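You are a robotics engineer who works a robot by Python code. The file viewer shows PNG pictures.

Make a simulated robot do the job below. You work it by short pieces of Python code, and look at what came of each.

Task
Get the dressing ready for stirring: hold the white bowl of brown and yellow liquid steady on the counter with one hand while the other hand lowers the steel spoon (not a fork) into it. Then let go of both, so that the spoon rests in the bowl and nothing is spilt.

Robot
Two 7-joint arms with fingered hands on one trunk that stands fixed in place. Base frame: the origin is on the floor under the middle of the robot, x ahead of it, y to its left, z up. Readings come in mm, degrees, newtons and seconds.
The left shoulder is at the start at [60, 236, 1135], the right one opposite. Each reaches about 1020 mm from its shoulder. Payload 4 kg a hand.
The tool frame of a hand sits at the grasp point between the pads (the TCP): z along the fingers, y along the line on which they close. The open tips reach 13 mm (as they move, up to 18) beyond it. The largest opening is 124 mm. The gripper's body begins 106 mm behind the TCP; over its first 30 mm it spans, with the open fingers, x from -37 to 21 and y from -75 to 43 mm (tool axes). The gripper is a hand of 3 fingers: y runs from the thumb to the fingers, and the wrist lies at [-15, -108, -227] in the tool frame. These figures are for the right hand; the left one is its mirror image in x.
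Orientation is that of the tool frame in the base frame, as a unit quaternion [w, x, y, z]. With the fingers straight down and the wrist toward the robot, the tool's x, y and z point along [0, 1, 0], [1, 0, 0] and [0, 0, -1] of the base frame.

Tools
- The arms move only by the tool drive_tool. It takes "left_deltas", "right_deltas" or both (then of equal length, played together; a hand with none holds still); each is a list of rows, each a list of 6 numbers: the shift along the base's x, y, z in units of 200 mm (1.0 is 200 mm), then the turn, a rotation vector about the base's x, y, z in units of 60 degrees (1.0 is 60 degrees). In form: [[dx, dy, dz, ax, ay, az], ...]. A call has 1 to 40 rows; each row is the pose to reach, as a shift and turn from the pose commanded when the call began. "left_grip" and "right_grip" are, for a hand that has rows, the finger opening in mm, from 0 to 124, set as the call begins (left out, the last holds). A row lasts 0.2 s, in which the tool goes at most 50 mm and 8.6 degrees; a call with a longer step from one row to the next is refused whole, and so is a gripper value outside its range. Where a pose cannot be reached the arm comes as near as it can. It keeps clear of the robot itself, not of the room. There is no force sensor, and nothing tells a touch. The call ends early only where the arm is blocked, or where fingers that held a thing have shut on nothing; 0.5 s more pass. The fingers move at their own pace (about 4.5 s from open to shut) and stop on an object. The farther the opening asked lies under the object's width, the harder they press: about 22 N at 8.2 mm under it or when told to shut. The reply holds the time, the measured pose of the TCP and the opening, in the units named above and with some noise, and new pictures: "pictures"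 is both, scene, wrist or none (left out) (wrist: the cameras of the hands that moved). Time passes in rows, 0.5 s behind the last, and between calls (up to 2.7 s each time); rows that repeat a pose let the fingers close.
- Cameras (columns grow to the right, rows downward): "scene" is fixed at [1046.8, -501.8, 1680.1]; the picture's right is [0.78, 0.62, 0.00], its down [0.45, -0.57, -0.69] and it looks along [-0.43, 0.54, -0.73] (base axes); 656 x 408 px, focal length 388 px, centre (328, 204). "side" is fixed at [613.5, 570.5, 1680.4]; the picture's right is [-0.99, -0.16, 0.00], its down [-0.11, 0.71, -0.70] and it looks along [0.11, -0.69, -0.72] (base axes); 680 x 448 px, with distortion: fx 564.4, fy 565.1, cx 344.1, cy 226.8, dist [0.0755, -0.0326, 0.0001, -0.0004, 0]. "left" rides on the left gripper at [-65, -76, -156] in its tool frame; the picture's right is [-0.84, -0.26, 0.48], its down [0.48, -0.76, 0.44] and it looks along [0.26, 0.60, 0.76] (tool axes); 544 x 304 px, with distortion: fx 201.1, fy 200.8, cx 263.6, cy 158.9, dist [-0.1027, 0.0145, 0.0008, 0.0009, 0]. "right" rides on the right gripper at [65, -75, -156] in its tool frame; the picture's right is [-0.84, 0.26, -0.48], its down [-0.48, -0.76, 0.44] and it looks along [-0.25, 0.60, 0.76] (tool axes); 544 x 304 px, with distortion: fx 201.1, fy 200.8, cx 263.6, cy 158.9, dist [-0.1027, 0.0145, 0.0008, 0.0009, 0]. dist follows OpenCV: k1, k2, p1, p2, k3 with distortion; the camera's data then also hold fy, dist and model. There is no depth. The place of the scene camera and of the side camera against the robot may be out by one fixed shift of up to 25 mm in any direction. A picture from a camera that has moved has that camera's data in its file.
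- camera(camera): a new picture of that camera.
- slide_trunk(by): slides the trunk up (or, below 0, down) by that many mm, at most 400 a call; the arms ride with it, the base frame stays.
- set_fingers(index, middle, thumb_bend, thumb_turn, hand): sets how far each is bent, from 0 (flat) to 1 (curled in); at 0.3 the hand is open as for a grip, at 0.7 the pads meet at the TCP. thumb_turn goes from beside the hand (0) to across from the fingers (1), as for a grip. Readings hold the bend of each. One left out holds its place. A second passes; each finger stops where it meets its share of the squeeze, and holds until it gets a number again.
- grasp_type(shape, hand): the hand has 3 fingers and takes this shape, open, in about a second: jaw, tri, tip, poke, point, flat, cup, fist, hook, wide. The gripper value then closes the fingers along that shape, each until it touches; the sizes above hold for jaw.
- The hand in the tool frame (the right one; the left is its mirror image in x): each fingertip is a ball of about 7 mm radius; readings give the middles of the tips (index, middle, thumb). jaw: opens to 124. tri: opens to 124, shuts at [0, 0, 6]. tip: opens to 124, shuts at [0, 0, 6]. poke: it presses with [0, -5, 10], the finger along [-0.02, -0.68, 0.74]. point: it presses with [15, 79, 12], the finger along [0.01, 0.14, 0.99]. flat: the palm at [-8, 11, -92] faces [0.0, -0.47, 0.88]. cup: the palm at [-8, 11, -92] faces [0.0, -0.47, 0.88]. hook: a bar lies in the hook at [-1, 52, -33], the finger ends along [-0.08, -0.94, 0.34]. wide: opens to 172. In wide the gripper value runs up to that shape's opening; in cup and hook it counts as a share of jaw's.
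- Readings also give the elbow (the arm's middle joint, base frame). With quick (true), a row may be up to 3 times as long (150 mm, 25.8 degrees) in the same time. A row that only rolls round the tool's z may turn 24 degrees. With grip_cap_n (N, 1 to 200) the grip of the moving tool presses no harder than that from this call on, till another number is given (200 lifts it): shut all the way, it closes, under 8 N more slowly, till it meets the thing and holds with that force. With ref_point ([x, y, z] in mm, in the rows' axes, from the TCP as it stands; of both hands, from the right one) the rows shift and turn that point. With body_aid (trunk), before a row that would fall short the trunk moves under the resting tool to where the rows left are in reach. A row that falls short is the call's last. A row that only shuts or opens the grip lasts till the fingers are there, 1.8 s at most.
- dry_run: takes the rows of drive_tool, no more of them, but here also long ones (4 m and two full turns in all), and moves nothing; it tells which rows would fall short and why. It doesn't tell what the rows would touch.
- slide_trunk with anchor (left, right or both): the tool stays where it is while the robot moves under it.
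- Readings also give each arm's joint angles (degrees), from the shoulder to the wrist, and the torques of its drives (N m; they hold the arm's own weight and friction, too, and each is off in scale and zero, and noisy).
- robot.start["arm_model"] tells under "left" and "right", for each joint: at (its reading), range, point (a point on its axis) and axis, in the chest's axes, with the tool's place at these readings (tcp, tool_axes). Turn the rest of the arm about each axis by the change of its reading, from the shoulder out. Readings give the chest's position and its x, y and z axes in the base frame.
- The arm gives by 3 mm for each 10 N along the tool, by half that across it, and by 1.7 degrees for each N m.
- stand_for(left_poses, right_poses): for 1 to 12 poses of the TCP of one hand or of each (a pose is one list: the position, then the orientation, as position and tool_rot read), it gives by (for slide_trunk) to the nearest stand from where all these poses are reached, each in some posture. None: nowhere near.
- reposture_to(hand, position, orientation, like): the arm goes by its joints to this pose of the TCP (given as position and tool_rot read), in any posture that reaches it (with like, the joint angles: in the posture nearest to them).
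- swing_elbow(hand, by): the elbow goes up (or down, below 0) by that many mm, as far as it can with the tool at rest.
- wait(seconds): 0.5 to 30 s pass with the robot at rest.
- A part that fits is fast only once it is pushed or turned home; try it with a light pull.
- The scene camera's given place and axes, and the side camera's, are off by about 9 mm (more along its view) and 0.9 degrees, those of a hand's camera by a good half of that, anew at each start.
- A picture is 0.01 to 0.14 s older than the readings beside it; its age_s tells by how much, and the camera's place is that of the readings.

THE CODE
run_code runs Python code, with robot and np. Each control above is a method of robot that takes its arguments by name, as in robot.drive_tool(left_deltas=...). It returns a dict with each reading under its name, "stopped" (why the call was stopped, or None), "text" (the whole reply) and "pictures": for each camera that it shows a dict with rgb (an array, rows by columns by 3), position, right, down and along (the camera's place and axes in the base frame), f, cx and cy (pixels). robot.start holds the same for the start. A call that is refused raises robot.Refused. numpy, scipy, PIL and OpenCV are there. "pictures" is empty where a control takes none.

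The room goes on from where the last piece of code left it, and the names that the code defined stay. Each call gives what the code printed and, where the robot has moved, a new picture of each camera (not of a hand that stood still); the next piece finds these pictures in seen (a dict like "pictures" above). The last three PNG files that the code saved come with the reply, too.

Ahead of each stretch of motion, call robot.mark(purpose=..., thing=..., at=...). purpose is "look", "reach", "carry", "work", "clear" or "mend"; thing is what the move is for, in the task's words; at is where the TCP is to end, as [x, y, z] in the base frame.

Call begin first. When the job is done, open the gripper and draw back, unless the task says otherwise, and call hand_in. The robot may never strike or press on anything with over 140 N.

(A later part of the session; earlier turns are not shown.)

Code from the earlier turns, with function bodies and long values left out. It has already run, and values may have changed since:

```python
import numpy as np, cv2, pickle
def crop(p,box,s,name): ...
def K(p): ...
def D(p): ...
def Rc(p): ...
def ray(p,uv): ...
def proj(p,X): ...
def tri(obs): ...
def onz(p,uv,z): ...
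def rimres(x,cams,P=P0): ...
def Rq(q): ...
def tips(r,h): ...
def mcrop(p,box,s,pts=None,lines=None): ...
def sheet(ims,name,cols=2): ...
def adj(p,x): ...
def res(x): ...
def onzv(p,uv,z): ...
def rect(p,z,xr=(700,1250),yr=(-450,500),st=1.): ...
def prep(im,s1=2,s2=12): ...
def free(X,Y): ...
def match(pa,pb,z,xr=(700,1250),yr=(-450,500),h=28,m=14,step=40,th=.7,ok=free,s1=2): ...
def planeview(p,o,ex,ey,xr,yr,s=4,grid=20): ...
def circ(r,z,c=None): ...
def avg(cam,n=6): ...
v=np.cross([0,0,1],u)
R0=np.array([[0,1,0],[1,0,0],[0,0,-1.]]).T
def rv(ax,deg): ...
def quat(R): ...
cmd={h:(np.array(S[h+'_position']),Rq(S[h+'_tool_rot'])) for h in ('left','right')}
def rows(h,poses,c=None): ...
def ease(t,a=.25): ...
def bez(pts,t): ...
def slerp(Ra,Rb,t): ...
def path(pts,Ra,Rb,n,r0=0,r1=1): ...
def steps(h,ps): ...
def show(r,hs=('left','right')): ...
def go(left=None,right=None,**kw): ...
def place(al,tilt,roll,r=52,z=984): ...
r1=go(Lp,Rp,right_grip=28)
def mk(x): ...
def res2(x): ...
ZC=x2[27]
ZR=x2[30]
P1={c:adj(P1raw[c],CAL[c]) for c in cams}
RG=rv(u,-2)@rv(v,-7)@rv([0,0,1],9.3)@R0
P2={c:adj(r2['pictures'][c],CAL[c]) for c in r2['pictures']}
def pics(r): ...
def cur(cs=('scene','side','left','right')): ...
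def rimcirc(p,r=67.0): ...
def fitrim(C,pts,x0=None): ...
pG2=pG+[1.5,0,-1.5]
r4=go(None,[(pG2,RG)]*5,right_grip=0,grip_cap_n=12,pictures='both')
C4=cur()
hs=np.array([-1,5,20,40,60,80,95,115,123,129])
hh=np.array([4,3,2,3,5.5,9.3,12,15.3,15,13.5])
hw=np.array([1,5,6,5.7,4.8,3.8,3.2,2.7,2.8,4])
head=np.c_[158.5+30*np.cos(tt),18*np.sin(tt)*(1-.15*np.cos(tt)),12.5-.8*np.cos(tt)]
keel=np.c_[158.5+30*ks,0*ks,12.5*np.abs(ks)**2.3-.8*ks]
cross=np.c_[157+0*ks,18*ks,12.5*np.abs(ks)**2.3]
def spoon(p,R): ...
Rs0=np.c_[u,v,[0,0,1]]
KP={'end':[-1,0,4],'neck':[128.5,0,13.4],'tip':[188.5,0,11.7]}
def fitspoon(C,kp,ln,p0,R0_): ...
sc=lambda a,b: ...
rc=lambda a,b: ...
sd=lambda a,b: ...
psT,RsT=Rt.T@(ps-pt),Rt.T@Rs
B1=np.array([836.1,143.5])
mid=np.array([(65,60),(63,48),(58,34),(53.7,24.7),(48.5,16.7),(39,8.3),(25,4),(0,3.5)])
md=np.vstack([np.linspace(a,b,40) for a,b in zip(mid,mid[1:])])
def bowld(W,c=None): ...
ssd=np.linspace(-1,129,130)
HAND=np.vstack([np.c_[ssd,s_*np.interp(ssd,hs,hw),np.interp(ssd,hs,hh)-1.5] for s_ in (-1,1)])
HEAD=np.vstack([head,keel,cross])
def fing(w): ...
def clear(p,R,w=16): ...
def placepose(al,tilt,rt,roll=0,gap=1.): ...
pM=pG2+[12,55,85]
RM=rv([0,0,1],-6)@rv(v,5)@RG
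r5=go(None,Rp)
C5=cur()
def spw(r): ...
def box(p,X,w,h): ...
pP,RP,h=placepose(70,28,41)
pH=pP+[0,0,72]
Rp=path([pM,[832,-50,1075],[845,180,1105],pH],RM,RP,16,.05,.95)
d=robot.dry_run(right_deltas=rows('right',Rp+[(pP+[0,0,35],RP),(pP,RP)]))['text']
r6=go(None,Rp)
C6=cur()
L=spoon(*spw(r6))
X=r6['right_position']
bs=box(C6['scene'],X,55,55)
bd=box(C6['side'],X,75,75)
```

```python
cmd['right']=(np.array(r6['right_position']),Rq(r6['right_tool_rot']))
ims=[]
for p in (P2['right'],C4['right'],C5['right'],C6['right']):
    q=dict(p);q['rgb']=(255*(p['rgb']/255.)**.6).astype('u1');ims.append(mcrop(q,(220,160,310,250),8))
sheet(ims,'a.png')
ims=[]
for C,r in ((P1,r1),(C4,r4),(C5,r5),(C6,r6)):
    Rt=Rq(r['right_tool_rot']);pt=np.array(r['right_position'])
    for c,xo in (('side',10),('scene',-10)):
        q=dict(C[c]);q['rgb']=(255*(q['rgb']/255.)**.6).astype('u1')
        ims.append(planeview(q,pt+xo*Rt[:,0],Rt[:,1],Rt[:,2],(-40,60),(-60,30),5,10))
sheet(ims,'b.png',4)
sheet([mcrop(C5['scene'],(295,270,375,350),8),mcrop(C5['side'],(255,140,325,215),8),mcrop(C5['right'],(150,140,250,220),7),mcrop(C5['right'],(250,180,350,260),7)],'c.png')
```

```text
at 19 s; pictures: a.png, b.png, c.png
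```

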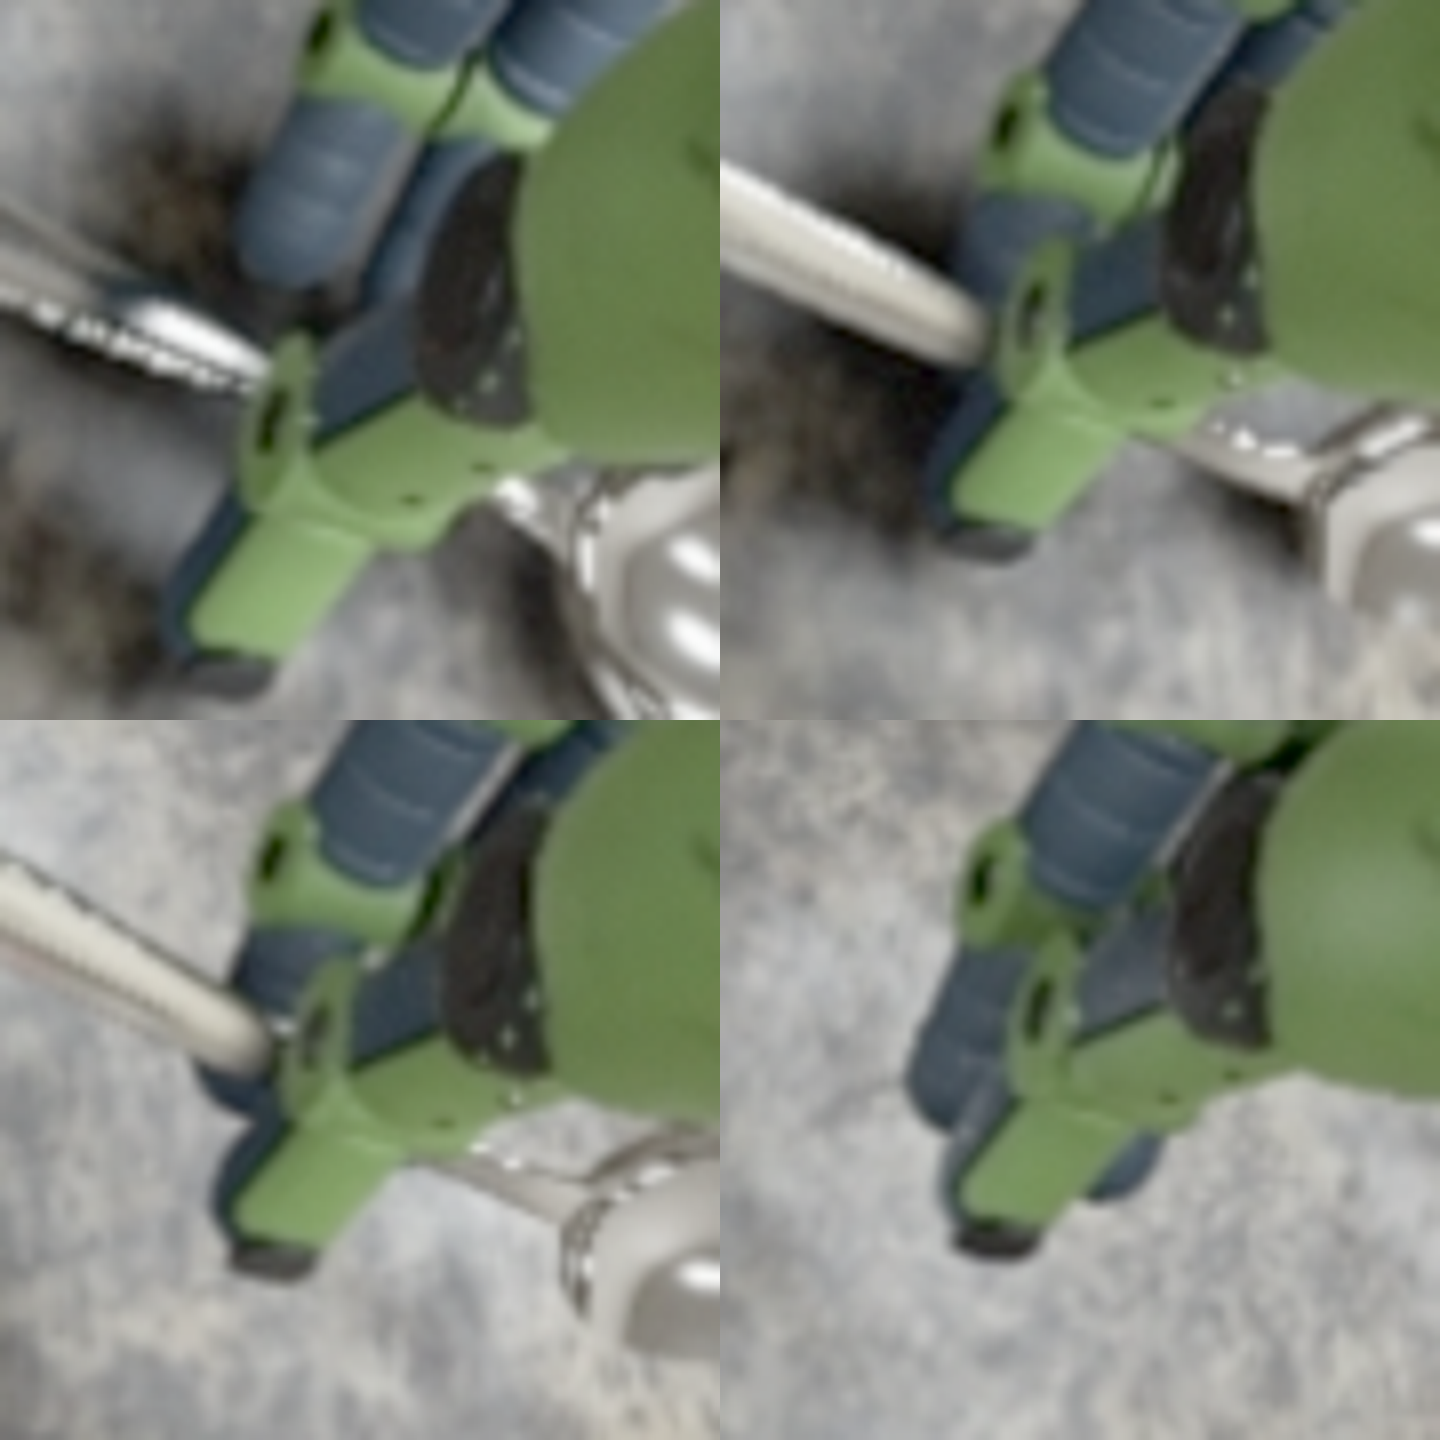

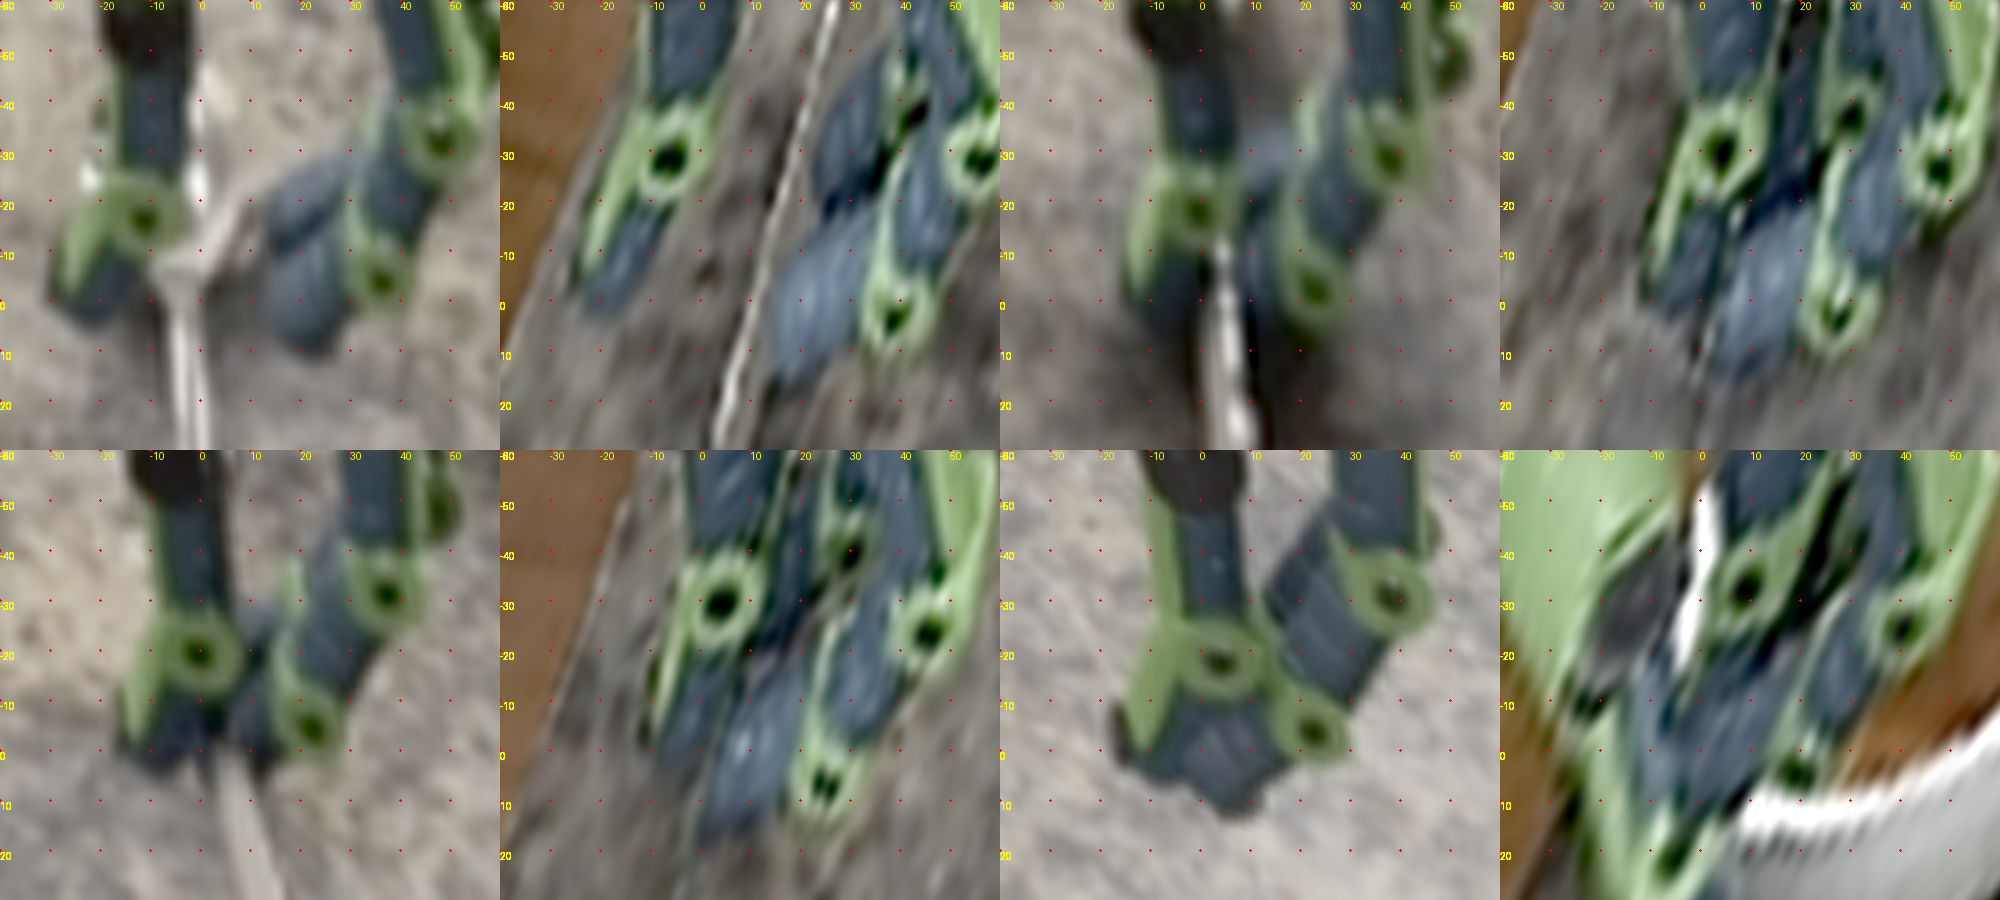

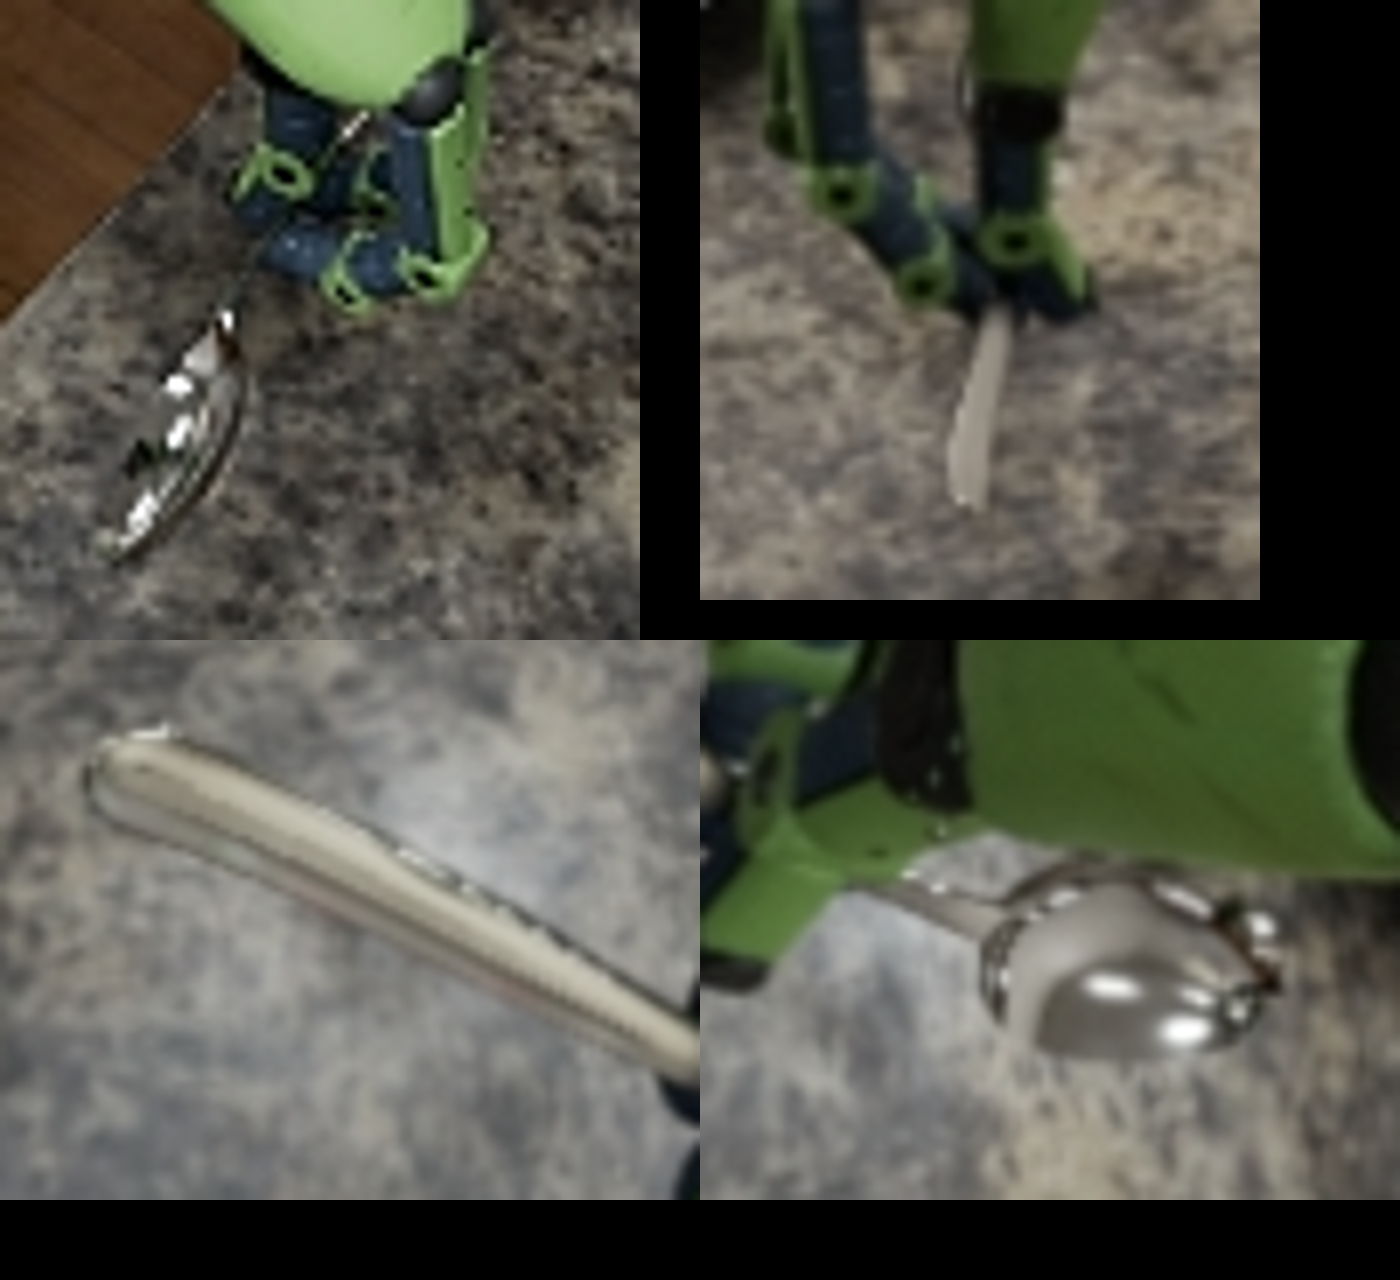

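```python
C6=cur()
mcrop(C6['scene'],(320,235,385,315),10).save('a.png');mcrop(C6['side'],(275,210,335,310),9).save('b.png');mcrop(C6['right'],(200,250,345,304),9).save('c.png')
```

```text
at 19 s; pictures: a.png, b.png, c.png
```

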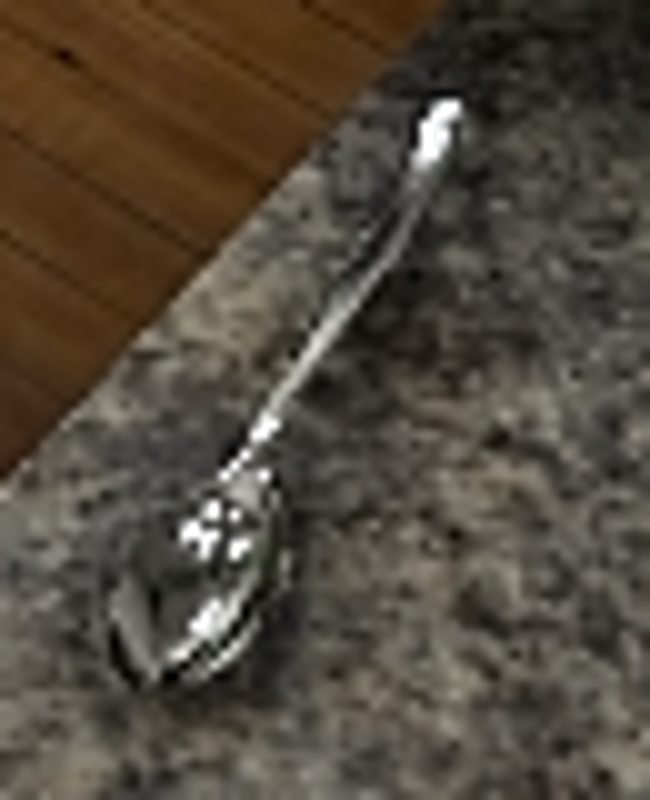

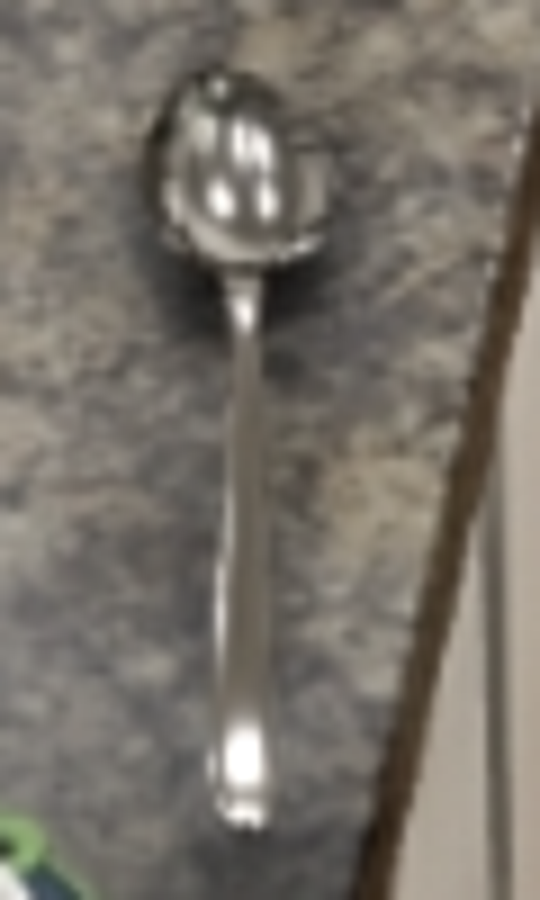

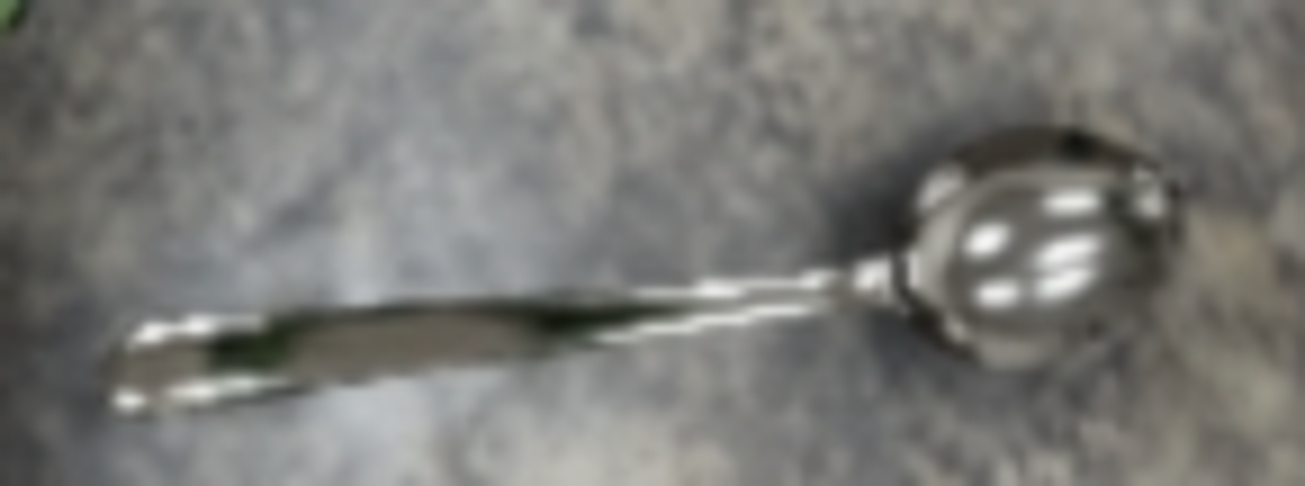

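```python
sc=lambda a,b:np.array([320+a/10,235+b/10]);rc=lambda a,b:np.array([200+a/9,250+b/9]);sd=lambda a,b:np.array([275+a/9,210+b/9])
kp=[('scene','tip',sc(135,688)),('scene','neck',sc(245,480)),('scene','end',sc(455,98)),('right','end',rc(105,382)),('right','neck',rc(897,272)),('right','tip',rc(1180,205)),('side','end',sd(243,830)),('side','neck',sd(243,268)),('side','tip',sd(218,68))]
ln=[('right','h',rc(420,338)),('right','h',rc(650,315)),('right','h',rc(800,292)),('side','h',sd(243,620)),('side','h',sd(248,420)),('scene','h',sc(300,370)),('right','r',rc(1040,127)),('right','r',rc(1010,368)),('side','r',sd(146,170)),('side','r',sd(338,190)),('scene','r',sc(288,575))]
Ri=rv([0,0,1],0)@Rs0
ps,Rs=fitspoon(C6,kp,ln,np.array([775,45,ZC]),Ri)
print(ps,Rs,ps+Rs@[85,0,10.2],np.vstack(spoon(ps,Rs))[:,2].min())
L=spoon(ps,Rs)
sheet([mcrop(C6['scene'],(320,235,385,315),7,None,L),mcrop(C6['side'],(275,210,335,310),6,None,L),mcrop(C6['right'],(200,250,345,304),5,None,L),mcrop(C6['right'],(60,150,220,304),4,None,[circ(67,ZR,B1)])],'a.png')
```

```text
res [ 0.81  0.4   0.31 -0.39 -0.24  0.18 -0.21 -0.12  0.13  0.    0.42  1.02  1.02 -0.42 -0.45  0.59  1.29 -0.25  0.02  0.46  0.08 -0.18  0.56  0.32  0.7   0.44
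  0.09  1.74  0.46]
[766.85  36.5  911.39] [[ 0.23  0.96 -0.17]
 [-0.97  0.23 -0.03]
 [ 0.01  0.18  0.98]] [784.76 -46.5  922.34] 912.5156622981074
at 19 s; pictures: a.png
```

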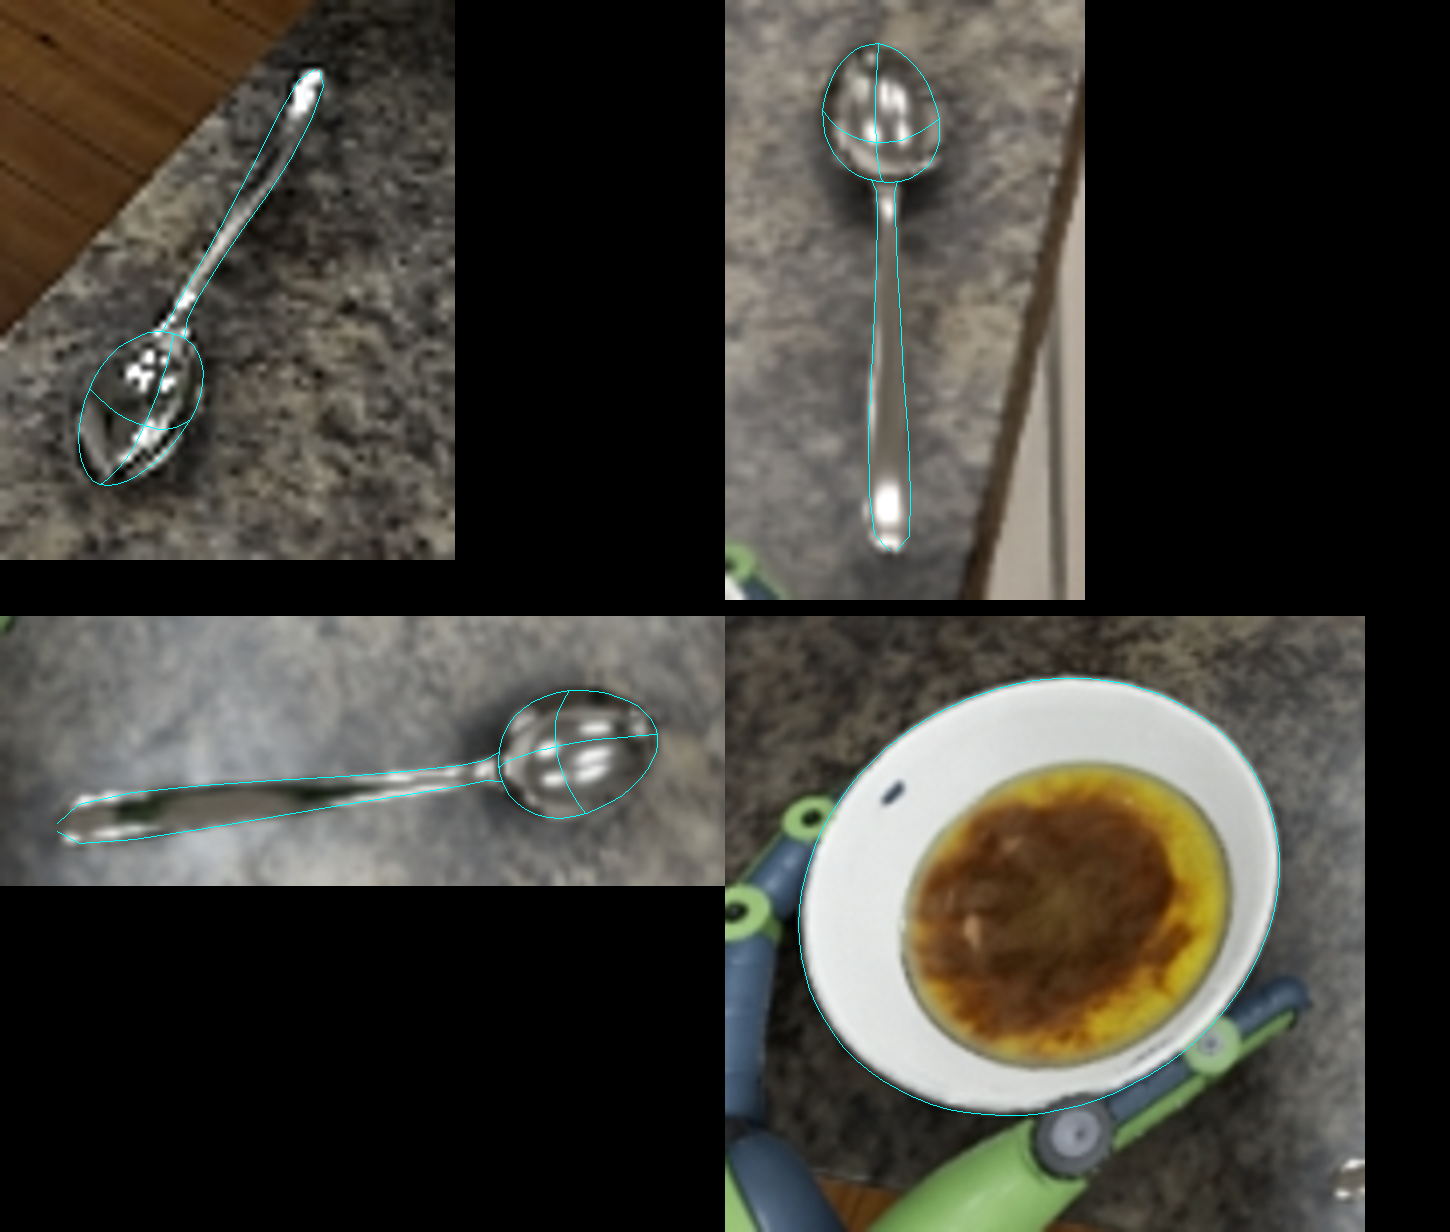

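```python
u2=Rs[:,0].copy();u2[2]=0;u2/=np.linalg.norm(u2);v2=np.cross([0,0,1],u2);yaw=np.degrees(np.arctan2(v2[1],v2[0]))
E2=np.r_[ps[:2],ZC]
RG2=rv(u2,-2)@rv(v2,-6)@rv([0,0,1],yaw-2)@R0
pG3=E2+82*u2+0.5*v2+[0,0,16.2]
Rp=path([cmd['right'][0],[800,-45,1040],pG3+[0,0,70],pG3+[0,0,25],pG3],cmd['right'][1],RG2,12,0,.7);print(yaw,pG3,steps('right',Rp))
d=robot.dry_run(right_deltas=rows('right',Rp))['text'];print(d)
assert d.startswith('every')
robot.mark(purpose="mend",thing="steel spoon (slipped onto the counter): grip it anew",at=[float(a) for a in pG3])
r7=go(None,Rp,right_grip=26)
C7=cur();T7=tips(r7,'right');print(T7,(T7-E2)@np.c_[u2,v2,[0,0,1]])
sheet([planeview(C7[c],E2+[0,0,10],u2,-v2,(-20,210),(-35,35),5,10) for c in ['scene','side','right']],'a.png',1)
```

```text
13.381823052714102 [786.32 -43.16 927.31] (np.float64(24.019432029779452), np.float64(4.33330447243674))
every row is in reach
right fingertips at the last pose, as now bent (base frame): [[788.0, -34.0, 921.0], [791.0, -52.0, 924.0], [781.0, -45.0, 920.0]]
t 22.0 stopped None chest [4.9, 1.8, 1135.0]
left
  position=[835.8, 142.9, 951.6]
  width=133.6
  bend=[0.31, 0.33, 0.31, 0.98]
  fingertips=[[-7.2, 68.2, 4.4], [8.8, 64.0, 5.2], [1.0, -77.8, -1.9]]
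  joint angles=[27.5, 82.2, 51.7, 96.0, 5.0, -91.1, 14.5]
  joint torques=[-9.53, -23.52, 9.36, -0.39, -1.15, -0.2, -0.03]
  elbow=[426.4, 394.4, 1110.7]
  err [-1.96 -0.26  1.6 ] [0.05 0.19 0.18]
right
  position=[784.4, -42.9, 928.3]
  width=26.4
  bend=[0.61, 0.61, 0.62, 1.0]
  fingertips=[[8.6, 19.6, 5.2], [-9.4, 19.7, 5.8], [0.1, -20.4, 8.4]]
  joint angles=[-23.1, 56.2, -11.6, 78.5, -47.1, 21.6, 40.2]
  joint torques=[-8.97, -25.27, 2.15, -6.94, -0.33, -0.64, 0.14]
  elbow=[389.2, -177.2, 1355.6]
  err [-1.92  0.26  0.99] [ 0.3  -0.11 -0.34]
[[801.92 -31.29 921.71]
 [805.5  -48.9  922.92]
 [764.3  -47.59 920.51]] [[ 74.07  18.43  10.6 ]
 [ 92.03  17.83  11.82]
 [ 81.22 -21.95   9.41]]
at 22 s; pictures: scene, right, side, a.png
```

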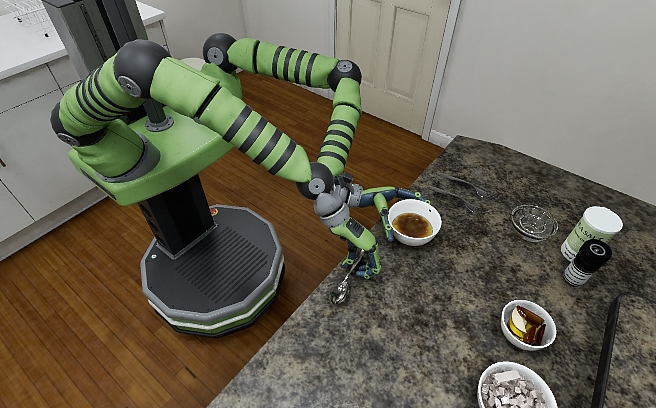

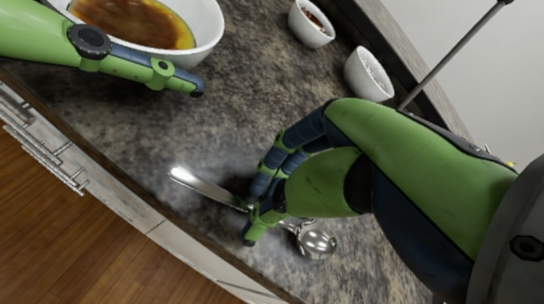

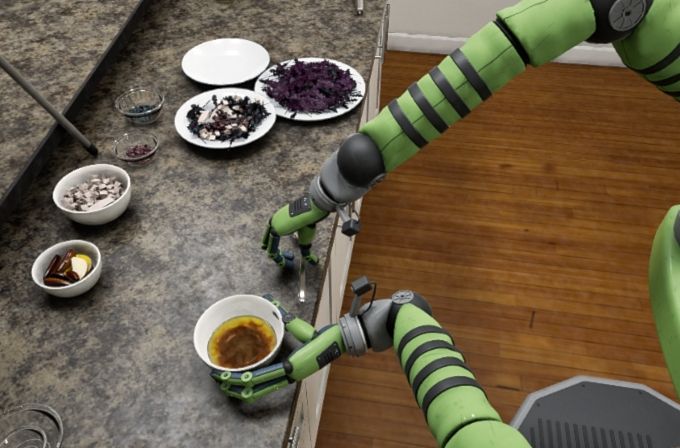

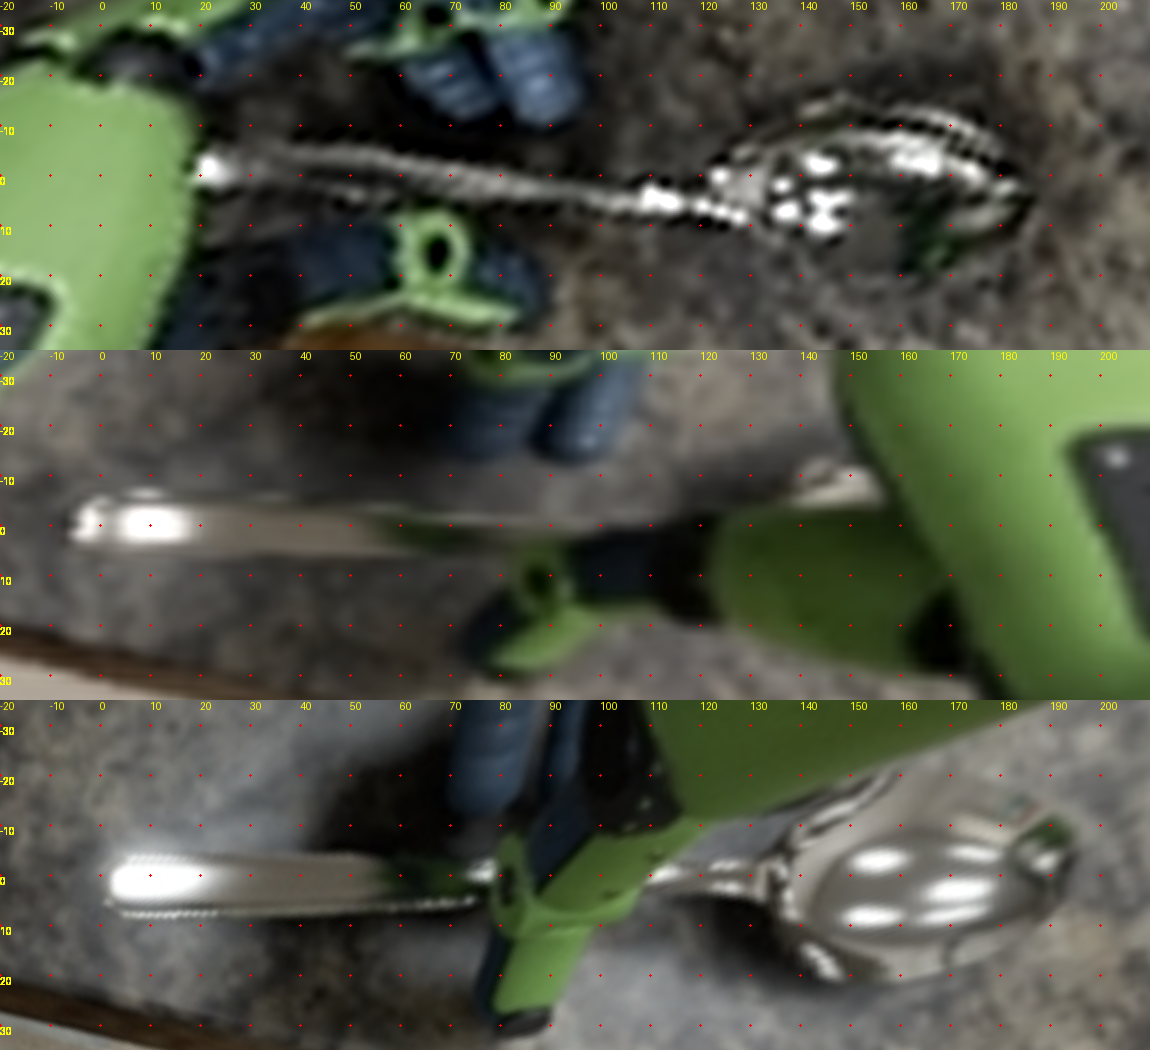

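```python
r8=go(None,[(pG3,RG2)],right_grip=0,grip_cap_n=6)
C8=cur();T8=tips(r8,'right');print((T8-E2)@np.c_[u2,v2,[0,0,1]])
def gam(p,g=.6): q=dict(p);q['rgb']=(255*(p['rgb']/255.)**g).astype('u1');return q
sheet([mcrop(gam(C8['right']),(220,160,310,250),8),mcrop(C8['right'],(150,140,350,280),4),mcrop(C8['scene'],(320,235,395,315),9),mcrop(C8['side'],(260,215,335,310),8)],'a.png')
```

```text
t 23.5 stopped None chest [4.8, 1.8, 1135.0]
left
  position=[835.8, 142.9, 951.6]
  width=133.6
  bend=[0.31, 0.33, 0.31, 0.98]
  fingertips=[[-7.2, 68.2, 4.4], [8.8, 64.0, 5.2], [1.0, -77.8, -1.9]]
  joint angles=[27.5, 82.2, 51.7, 96.0, 5.0, -91.1, 14.5]
  joint torques=[-9.26, -23.45, 9.47, -0.54, -1.14, -0.26, -0.03]
  elbow=[426.4, 394.4, 1110.7]
  err [-1.96 -0.26  1.6 ] [0.05 0.19 0.18]
right
  position=[784.6, -43.0, 928.5]
  width=6.4
  bend=[0.7, 0.7, 0.67, 1.0]
  fingertips=[[8.0, 7.6, 4.9], [-9.9, 8.2, 4.7], [0.7, -11.8, 6.7]]
  joint angles=[-23.1, 56.3, -11.5, 78.4, -47.0, 21.7, 40.2]
  joint torques=[-8.29, -24.71, 2.54, -7.05, -0.2, -0.45, 0.05]
  elbow=[384.1, -178.4, 1356.6]
  err [-1.72  0.16  1.19] [ 0.3  -0.11 -0.34]
[[ 74.29   6.6   11.5 ]
 [ 92.09   6.53  13.49]
 [ 80.94 -13.11  10.99]]
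at 24 s; pictures: scene, right, side, a.png
```

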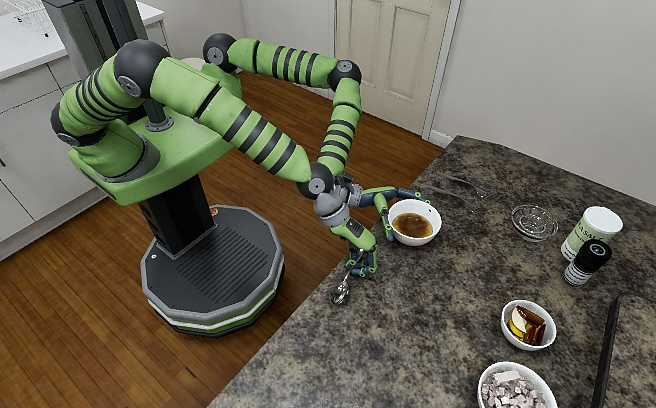

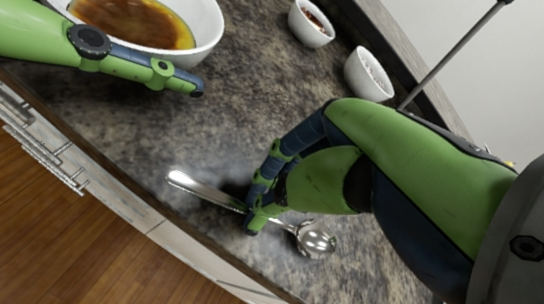

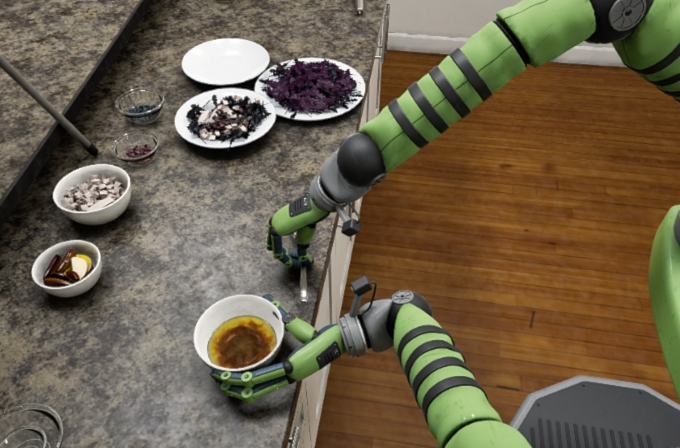

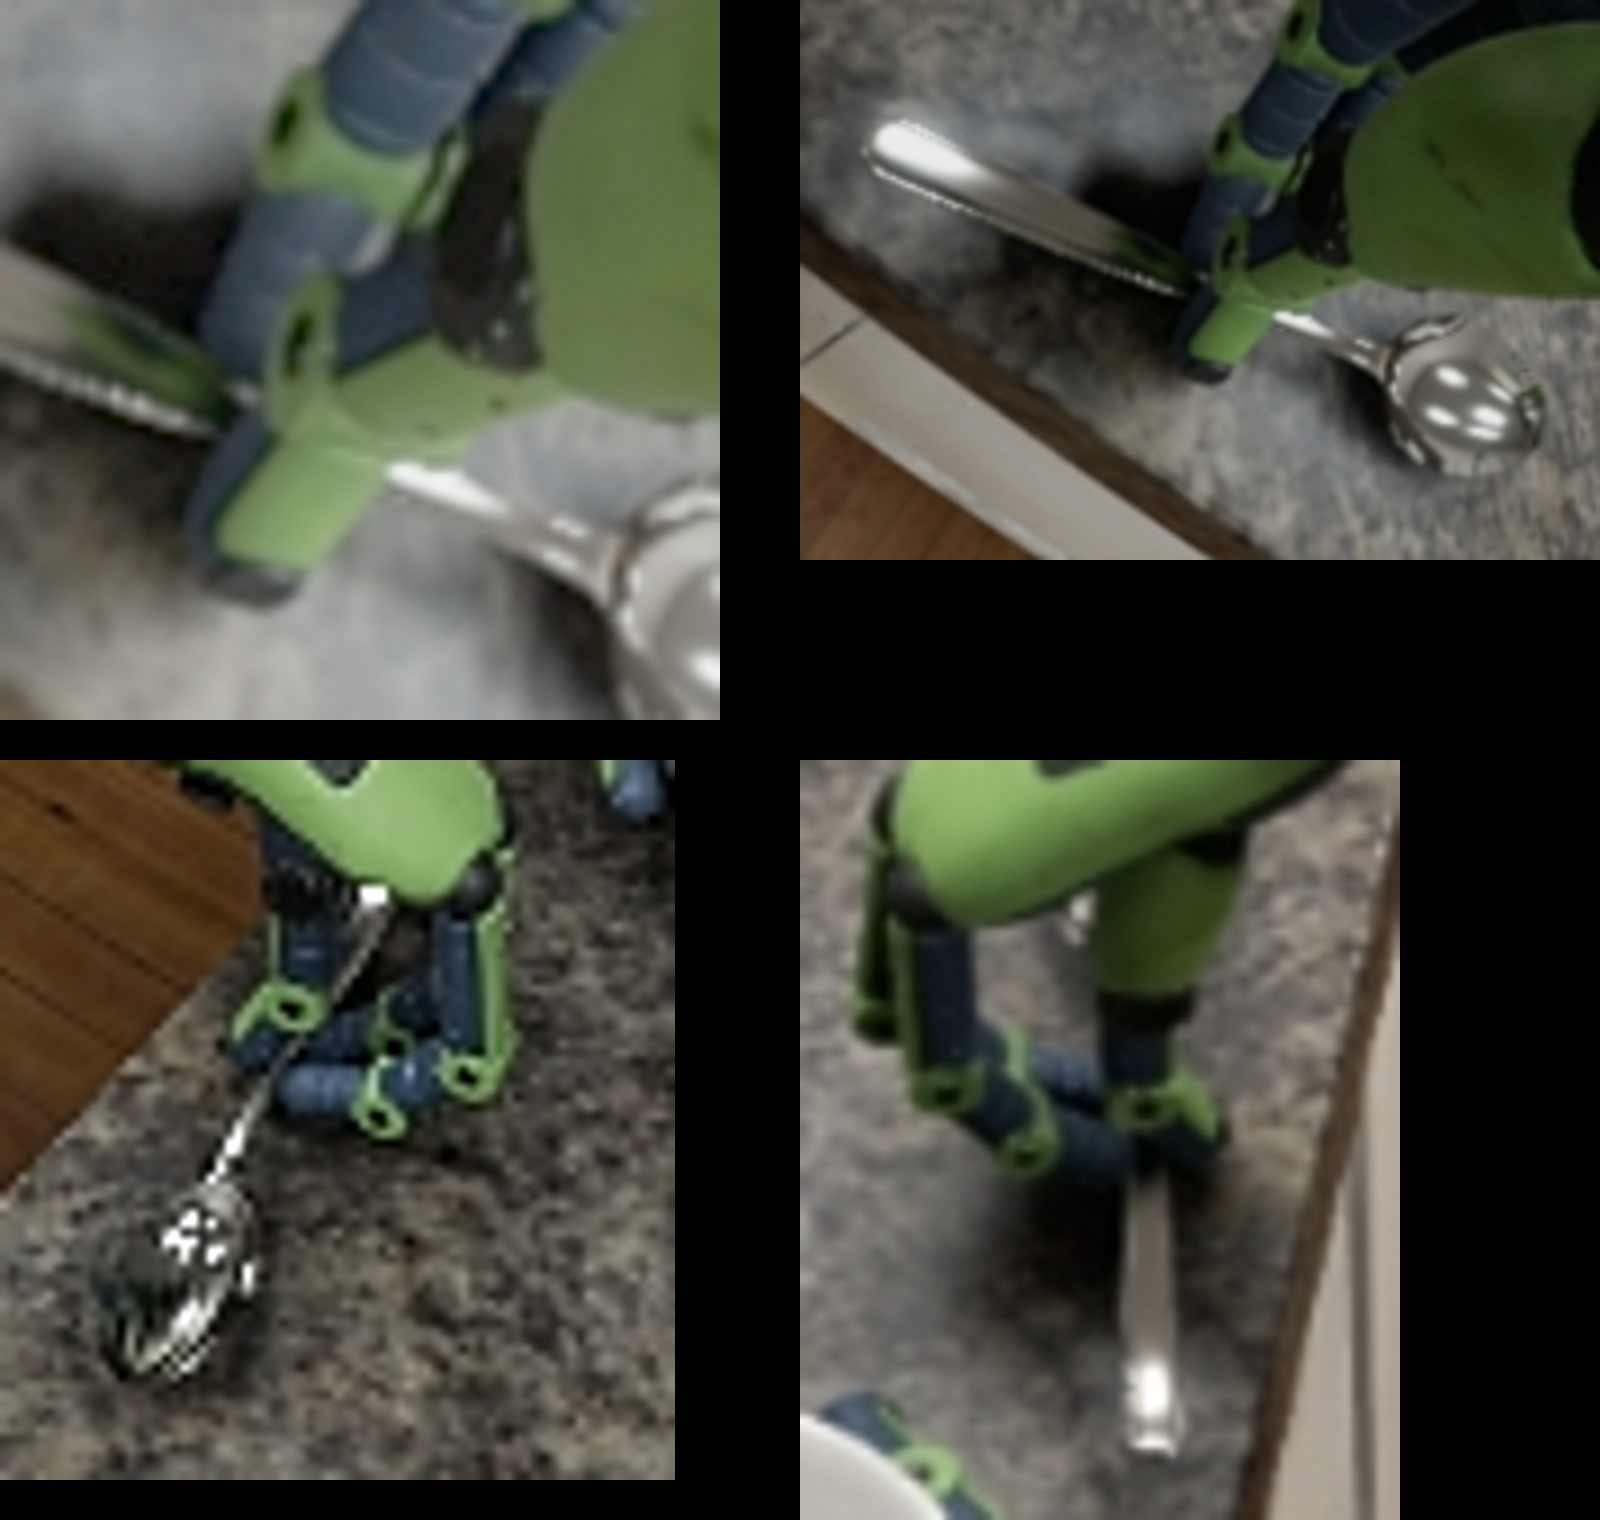

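```python
pG4=pG3+[1.0,0,-2.7]
r9=go(None,[((pG3+pG4)/2,RG2),(pG4,RG2)])
C9=cur();T9=tips(r9,'right');print((T9-E2)@np.c_[u2,v2,[0,0,1]])
sheet([mcrop(gam(C9['right']),(220,160,310,250),8),mcrop(C9['right'],(150,140,350,280),4),mcrop(C9['scene'],(320,235,395,315),9),mcrop(C9['side'],(260,215,335,310),8)],'a.png')
```

```text
t 24.3 stopped None chest [4.5, 1.8, 1135.1]
left
  position=[835.8, 142.9, 951.6]
  width=133.6
  bend=[0.31, 0.33, 0.31, 0.98]
  fingertips=[[-7.2, 68.2, 4.4], [8.8, 64.0, 5.2], [1.0, -77.8, -1.9]]
  joint angles=[27.4, 82.2, 51.7, 95.9, 5.0, -91.1, 14.5]
  joint torques=[-9.63, -23.43, 9.44, -0.13, -1.14, -0.32, -0.01]
  elbow=[426.4, 394.4, 1110.7]
  err [-1.96 -0.26  1.6 ] [0.05 0.19 0.18]
right
  position=[785.8, -42.5, 926.9]
  width=6.2
  bend=[0.7, 0.7, 0.67, 1.0]
  fingertips=[[8.0, 7.6, 4.9], [-9.9, 8.2, 4.7], [-0.4, -12.0, 8.4]]
  joint angles=[-22.9, 56.6, -11.4, 77.9, -47.0, 21.8, 40.0]
  joint torques=[-6.79, -22.07, 2.06, -6.46, -0.22, -0.34, 0.02]
  elbow=[388.9, -178.7, 1353.6]
  err [-1.52  0.66  2.29] [ 0.32 -0.27 -0.26]
[[ 74.07   7.89   9.92]
 [ 91.87   7.84  11.91]
 [ 82.01 -12.1    7.79]]
at 24 s; pictures: scene, side, a.png
```

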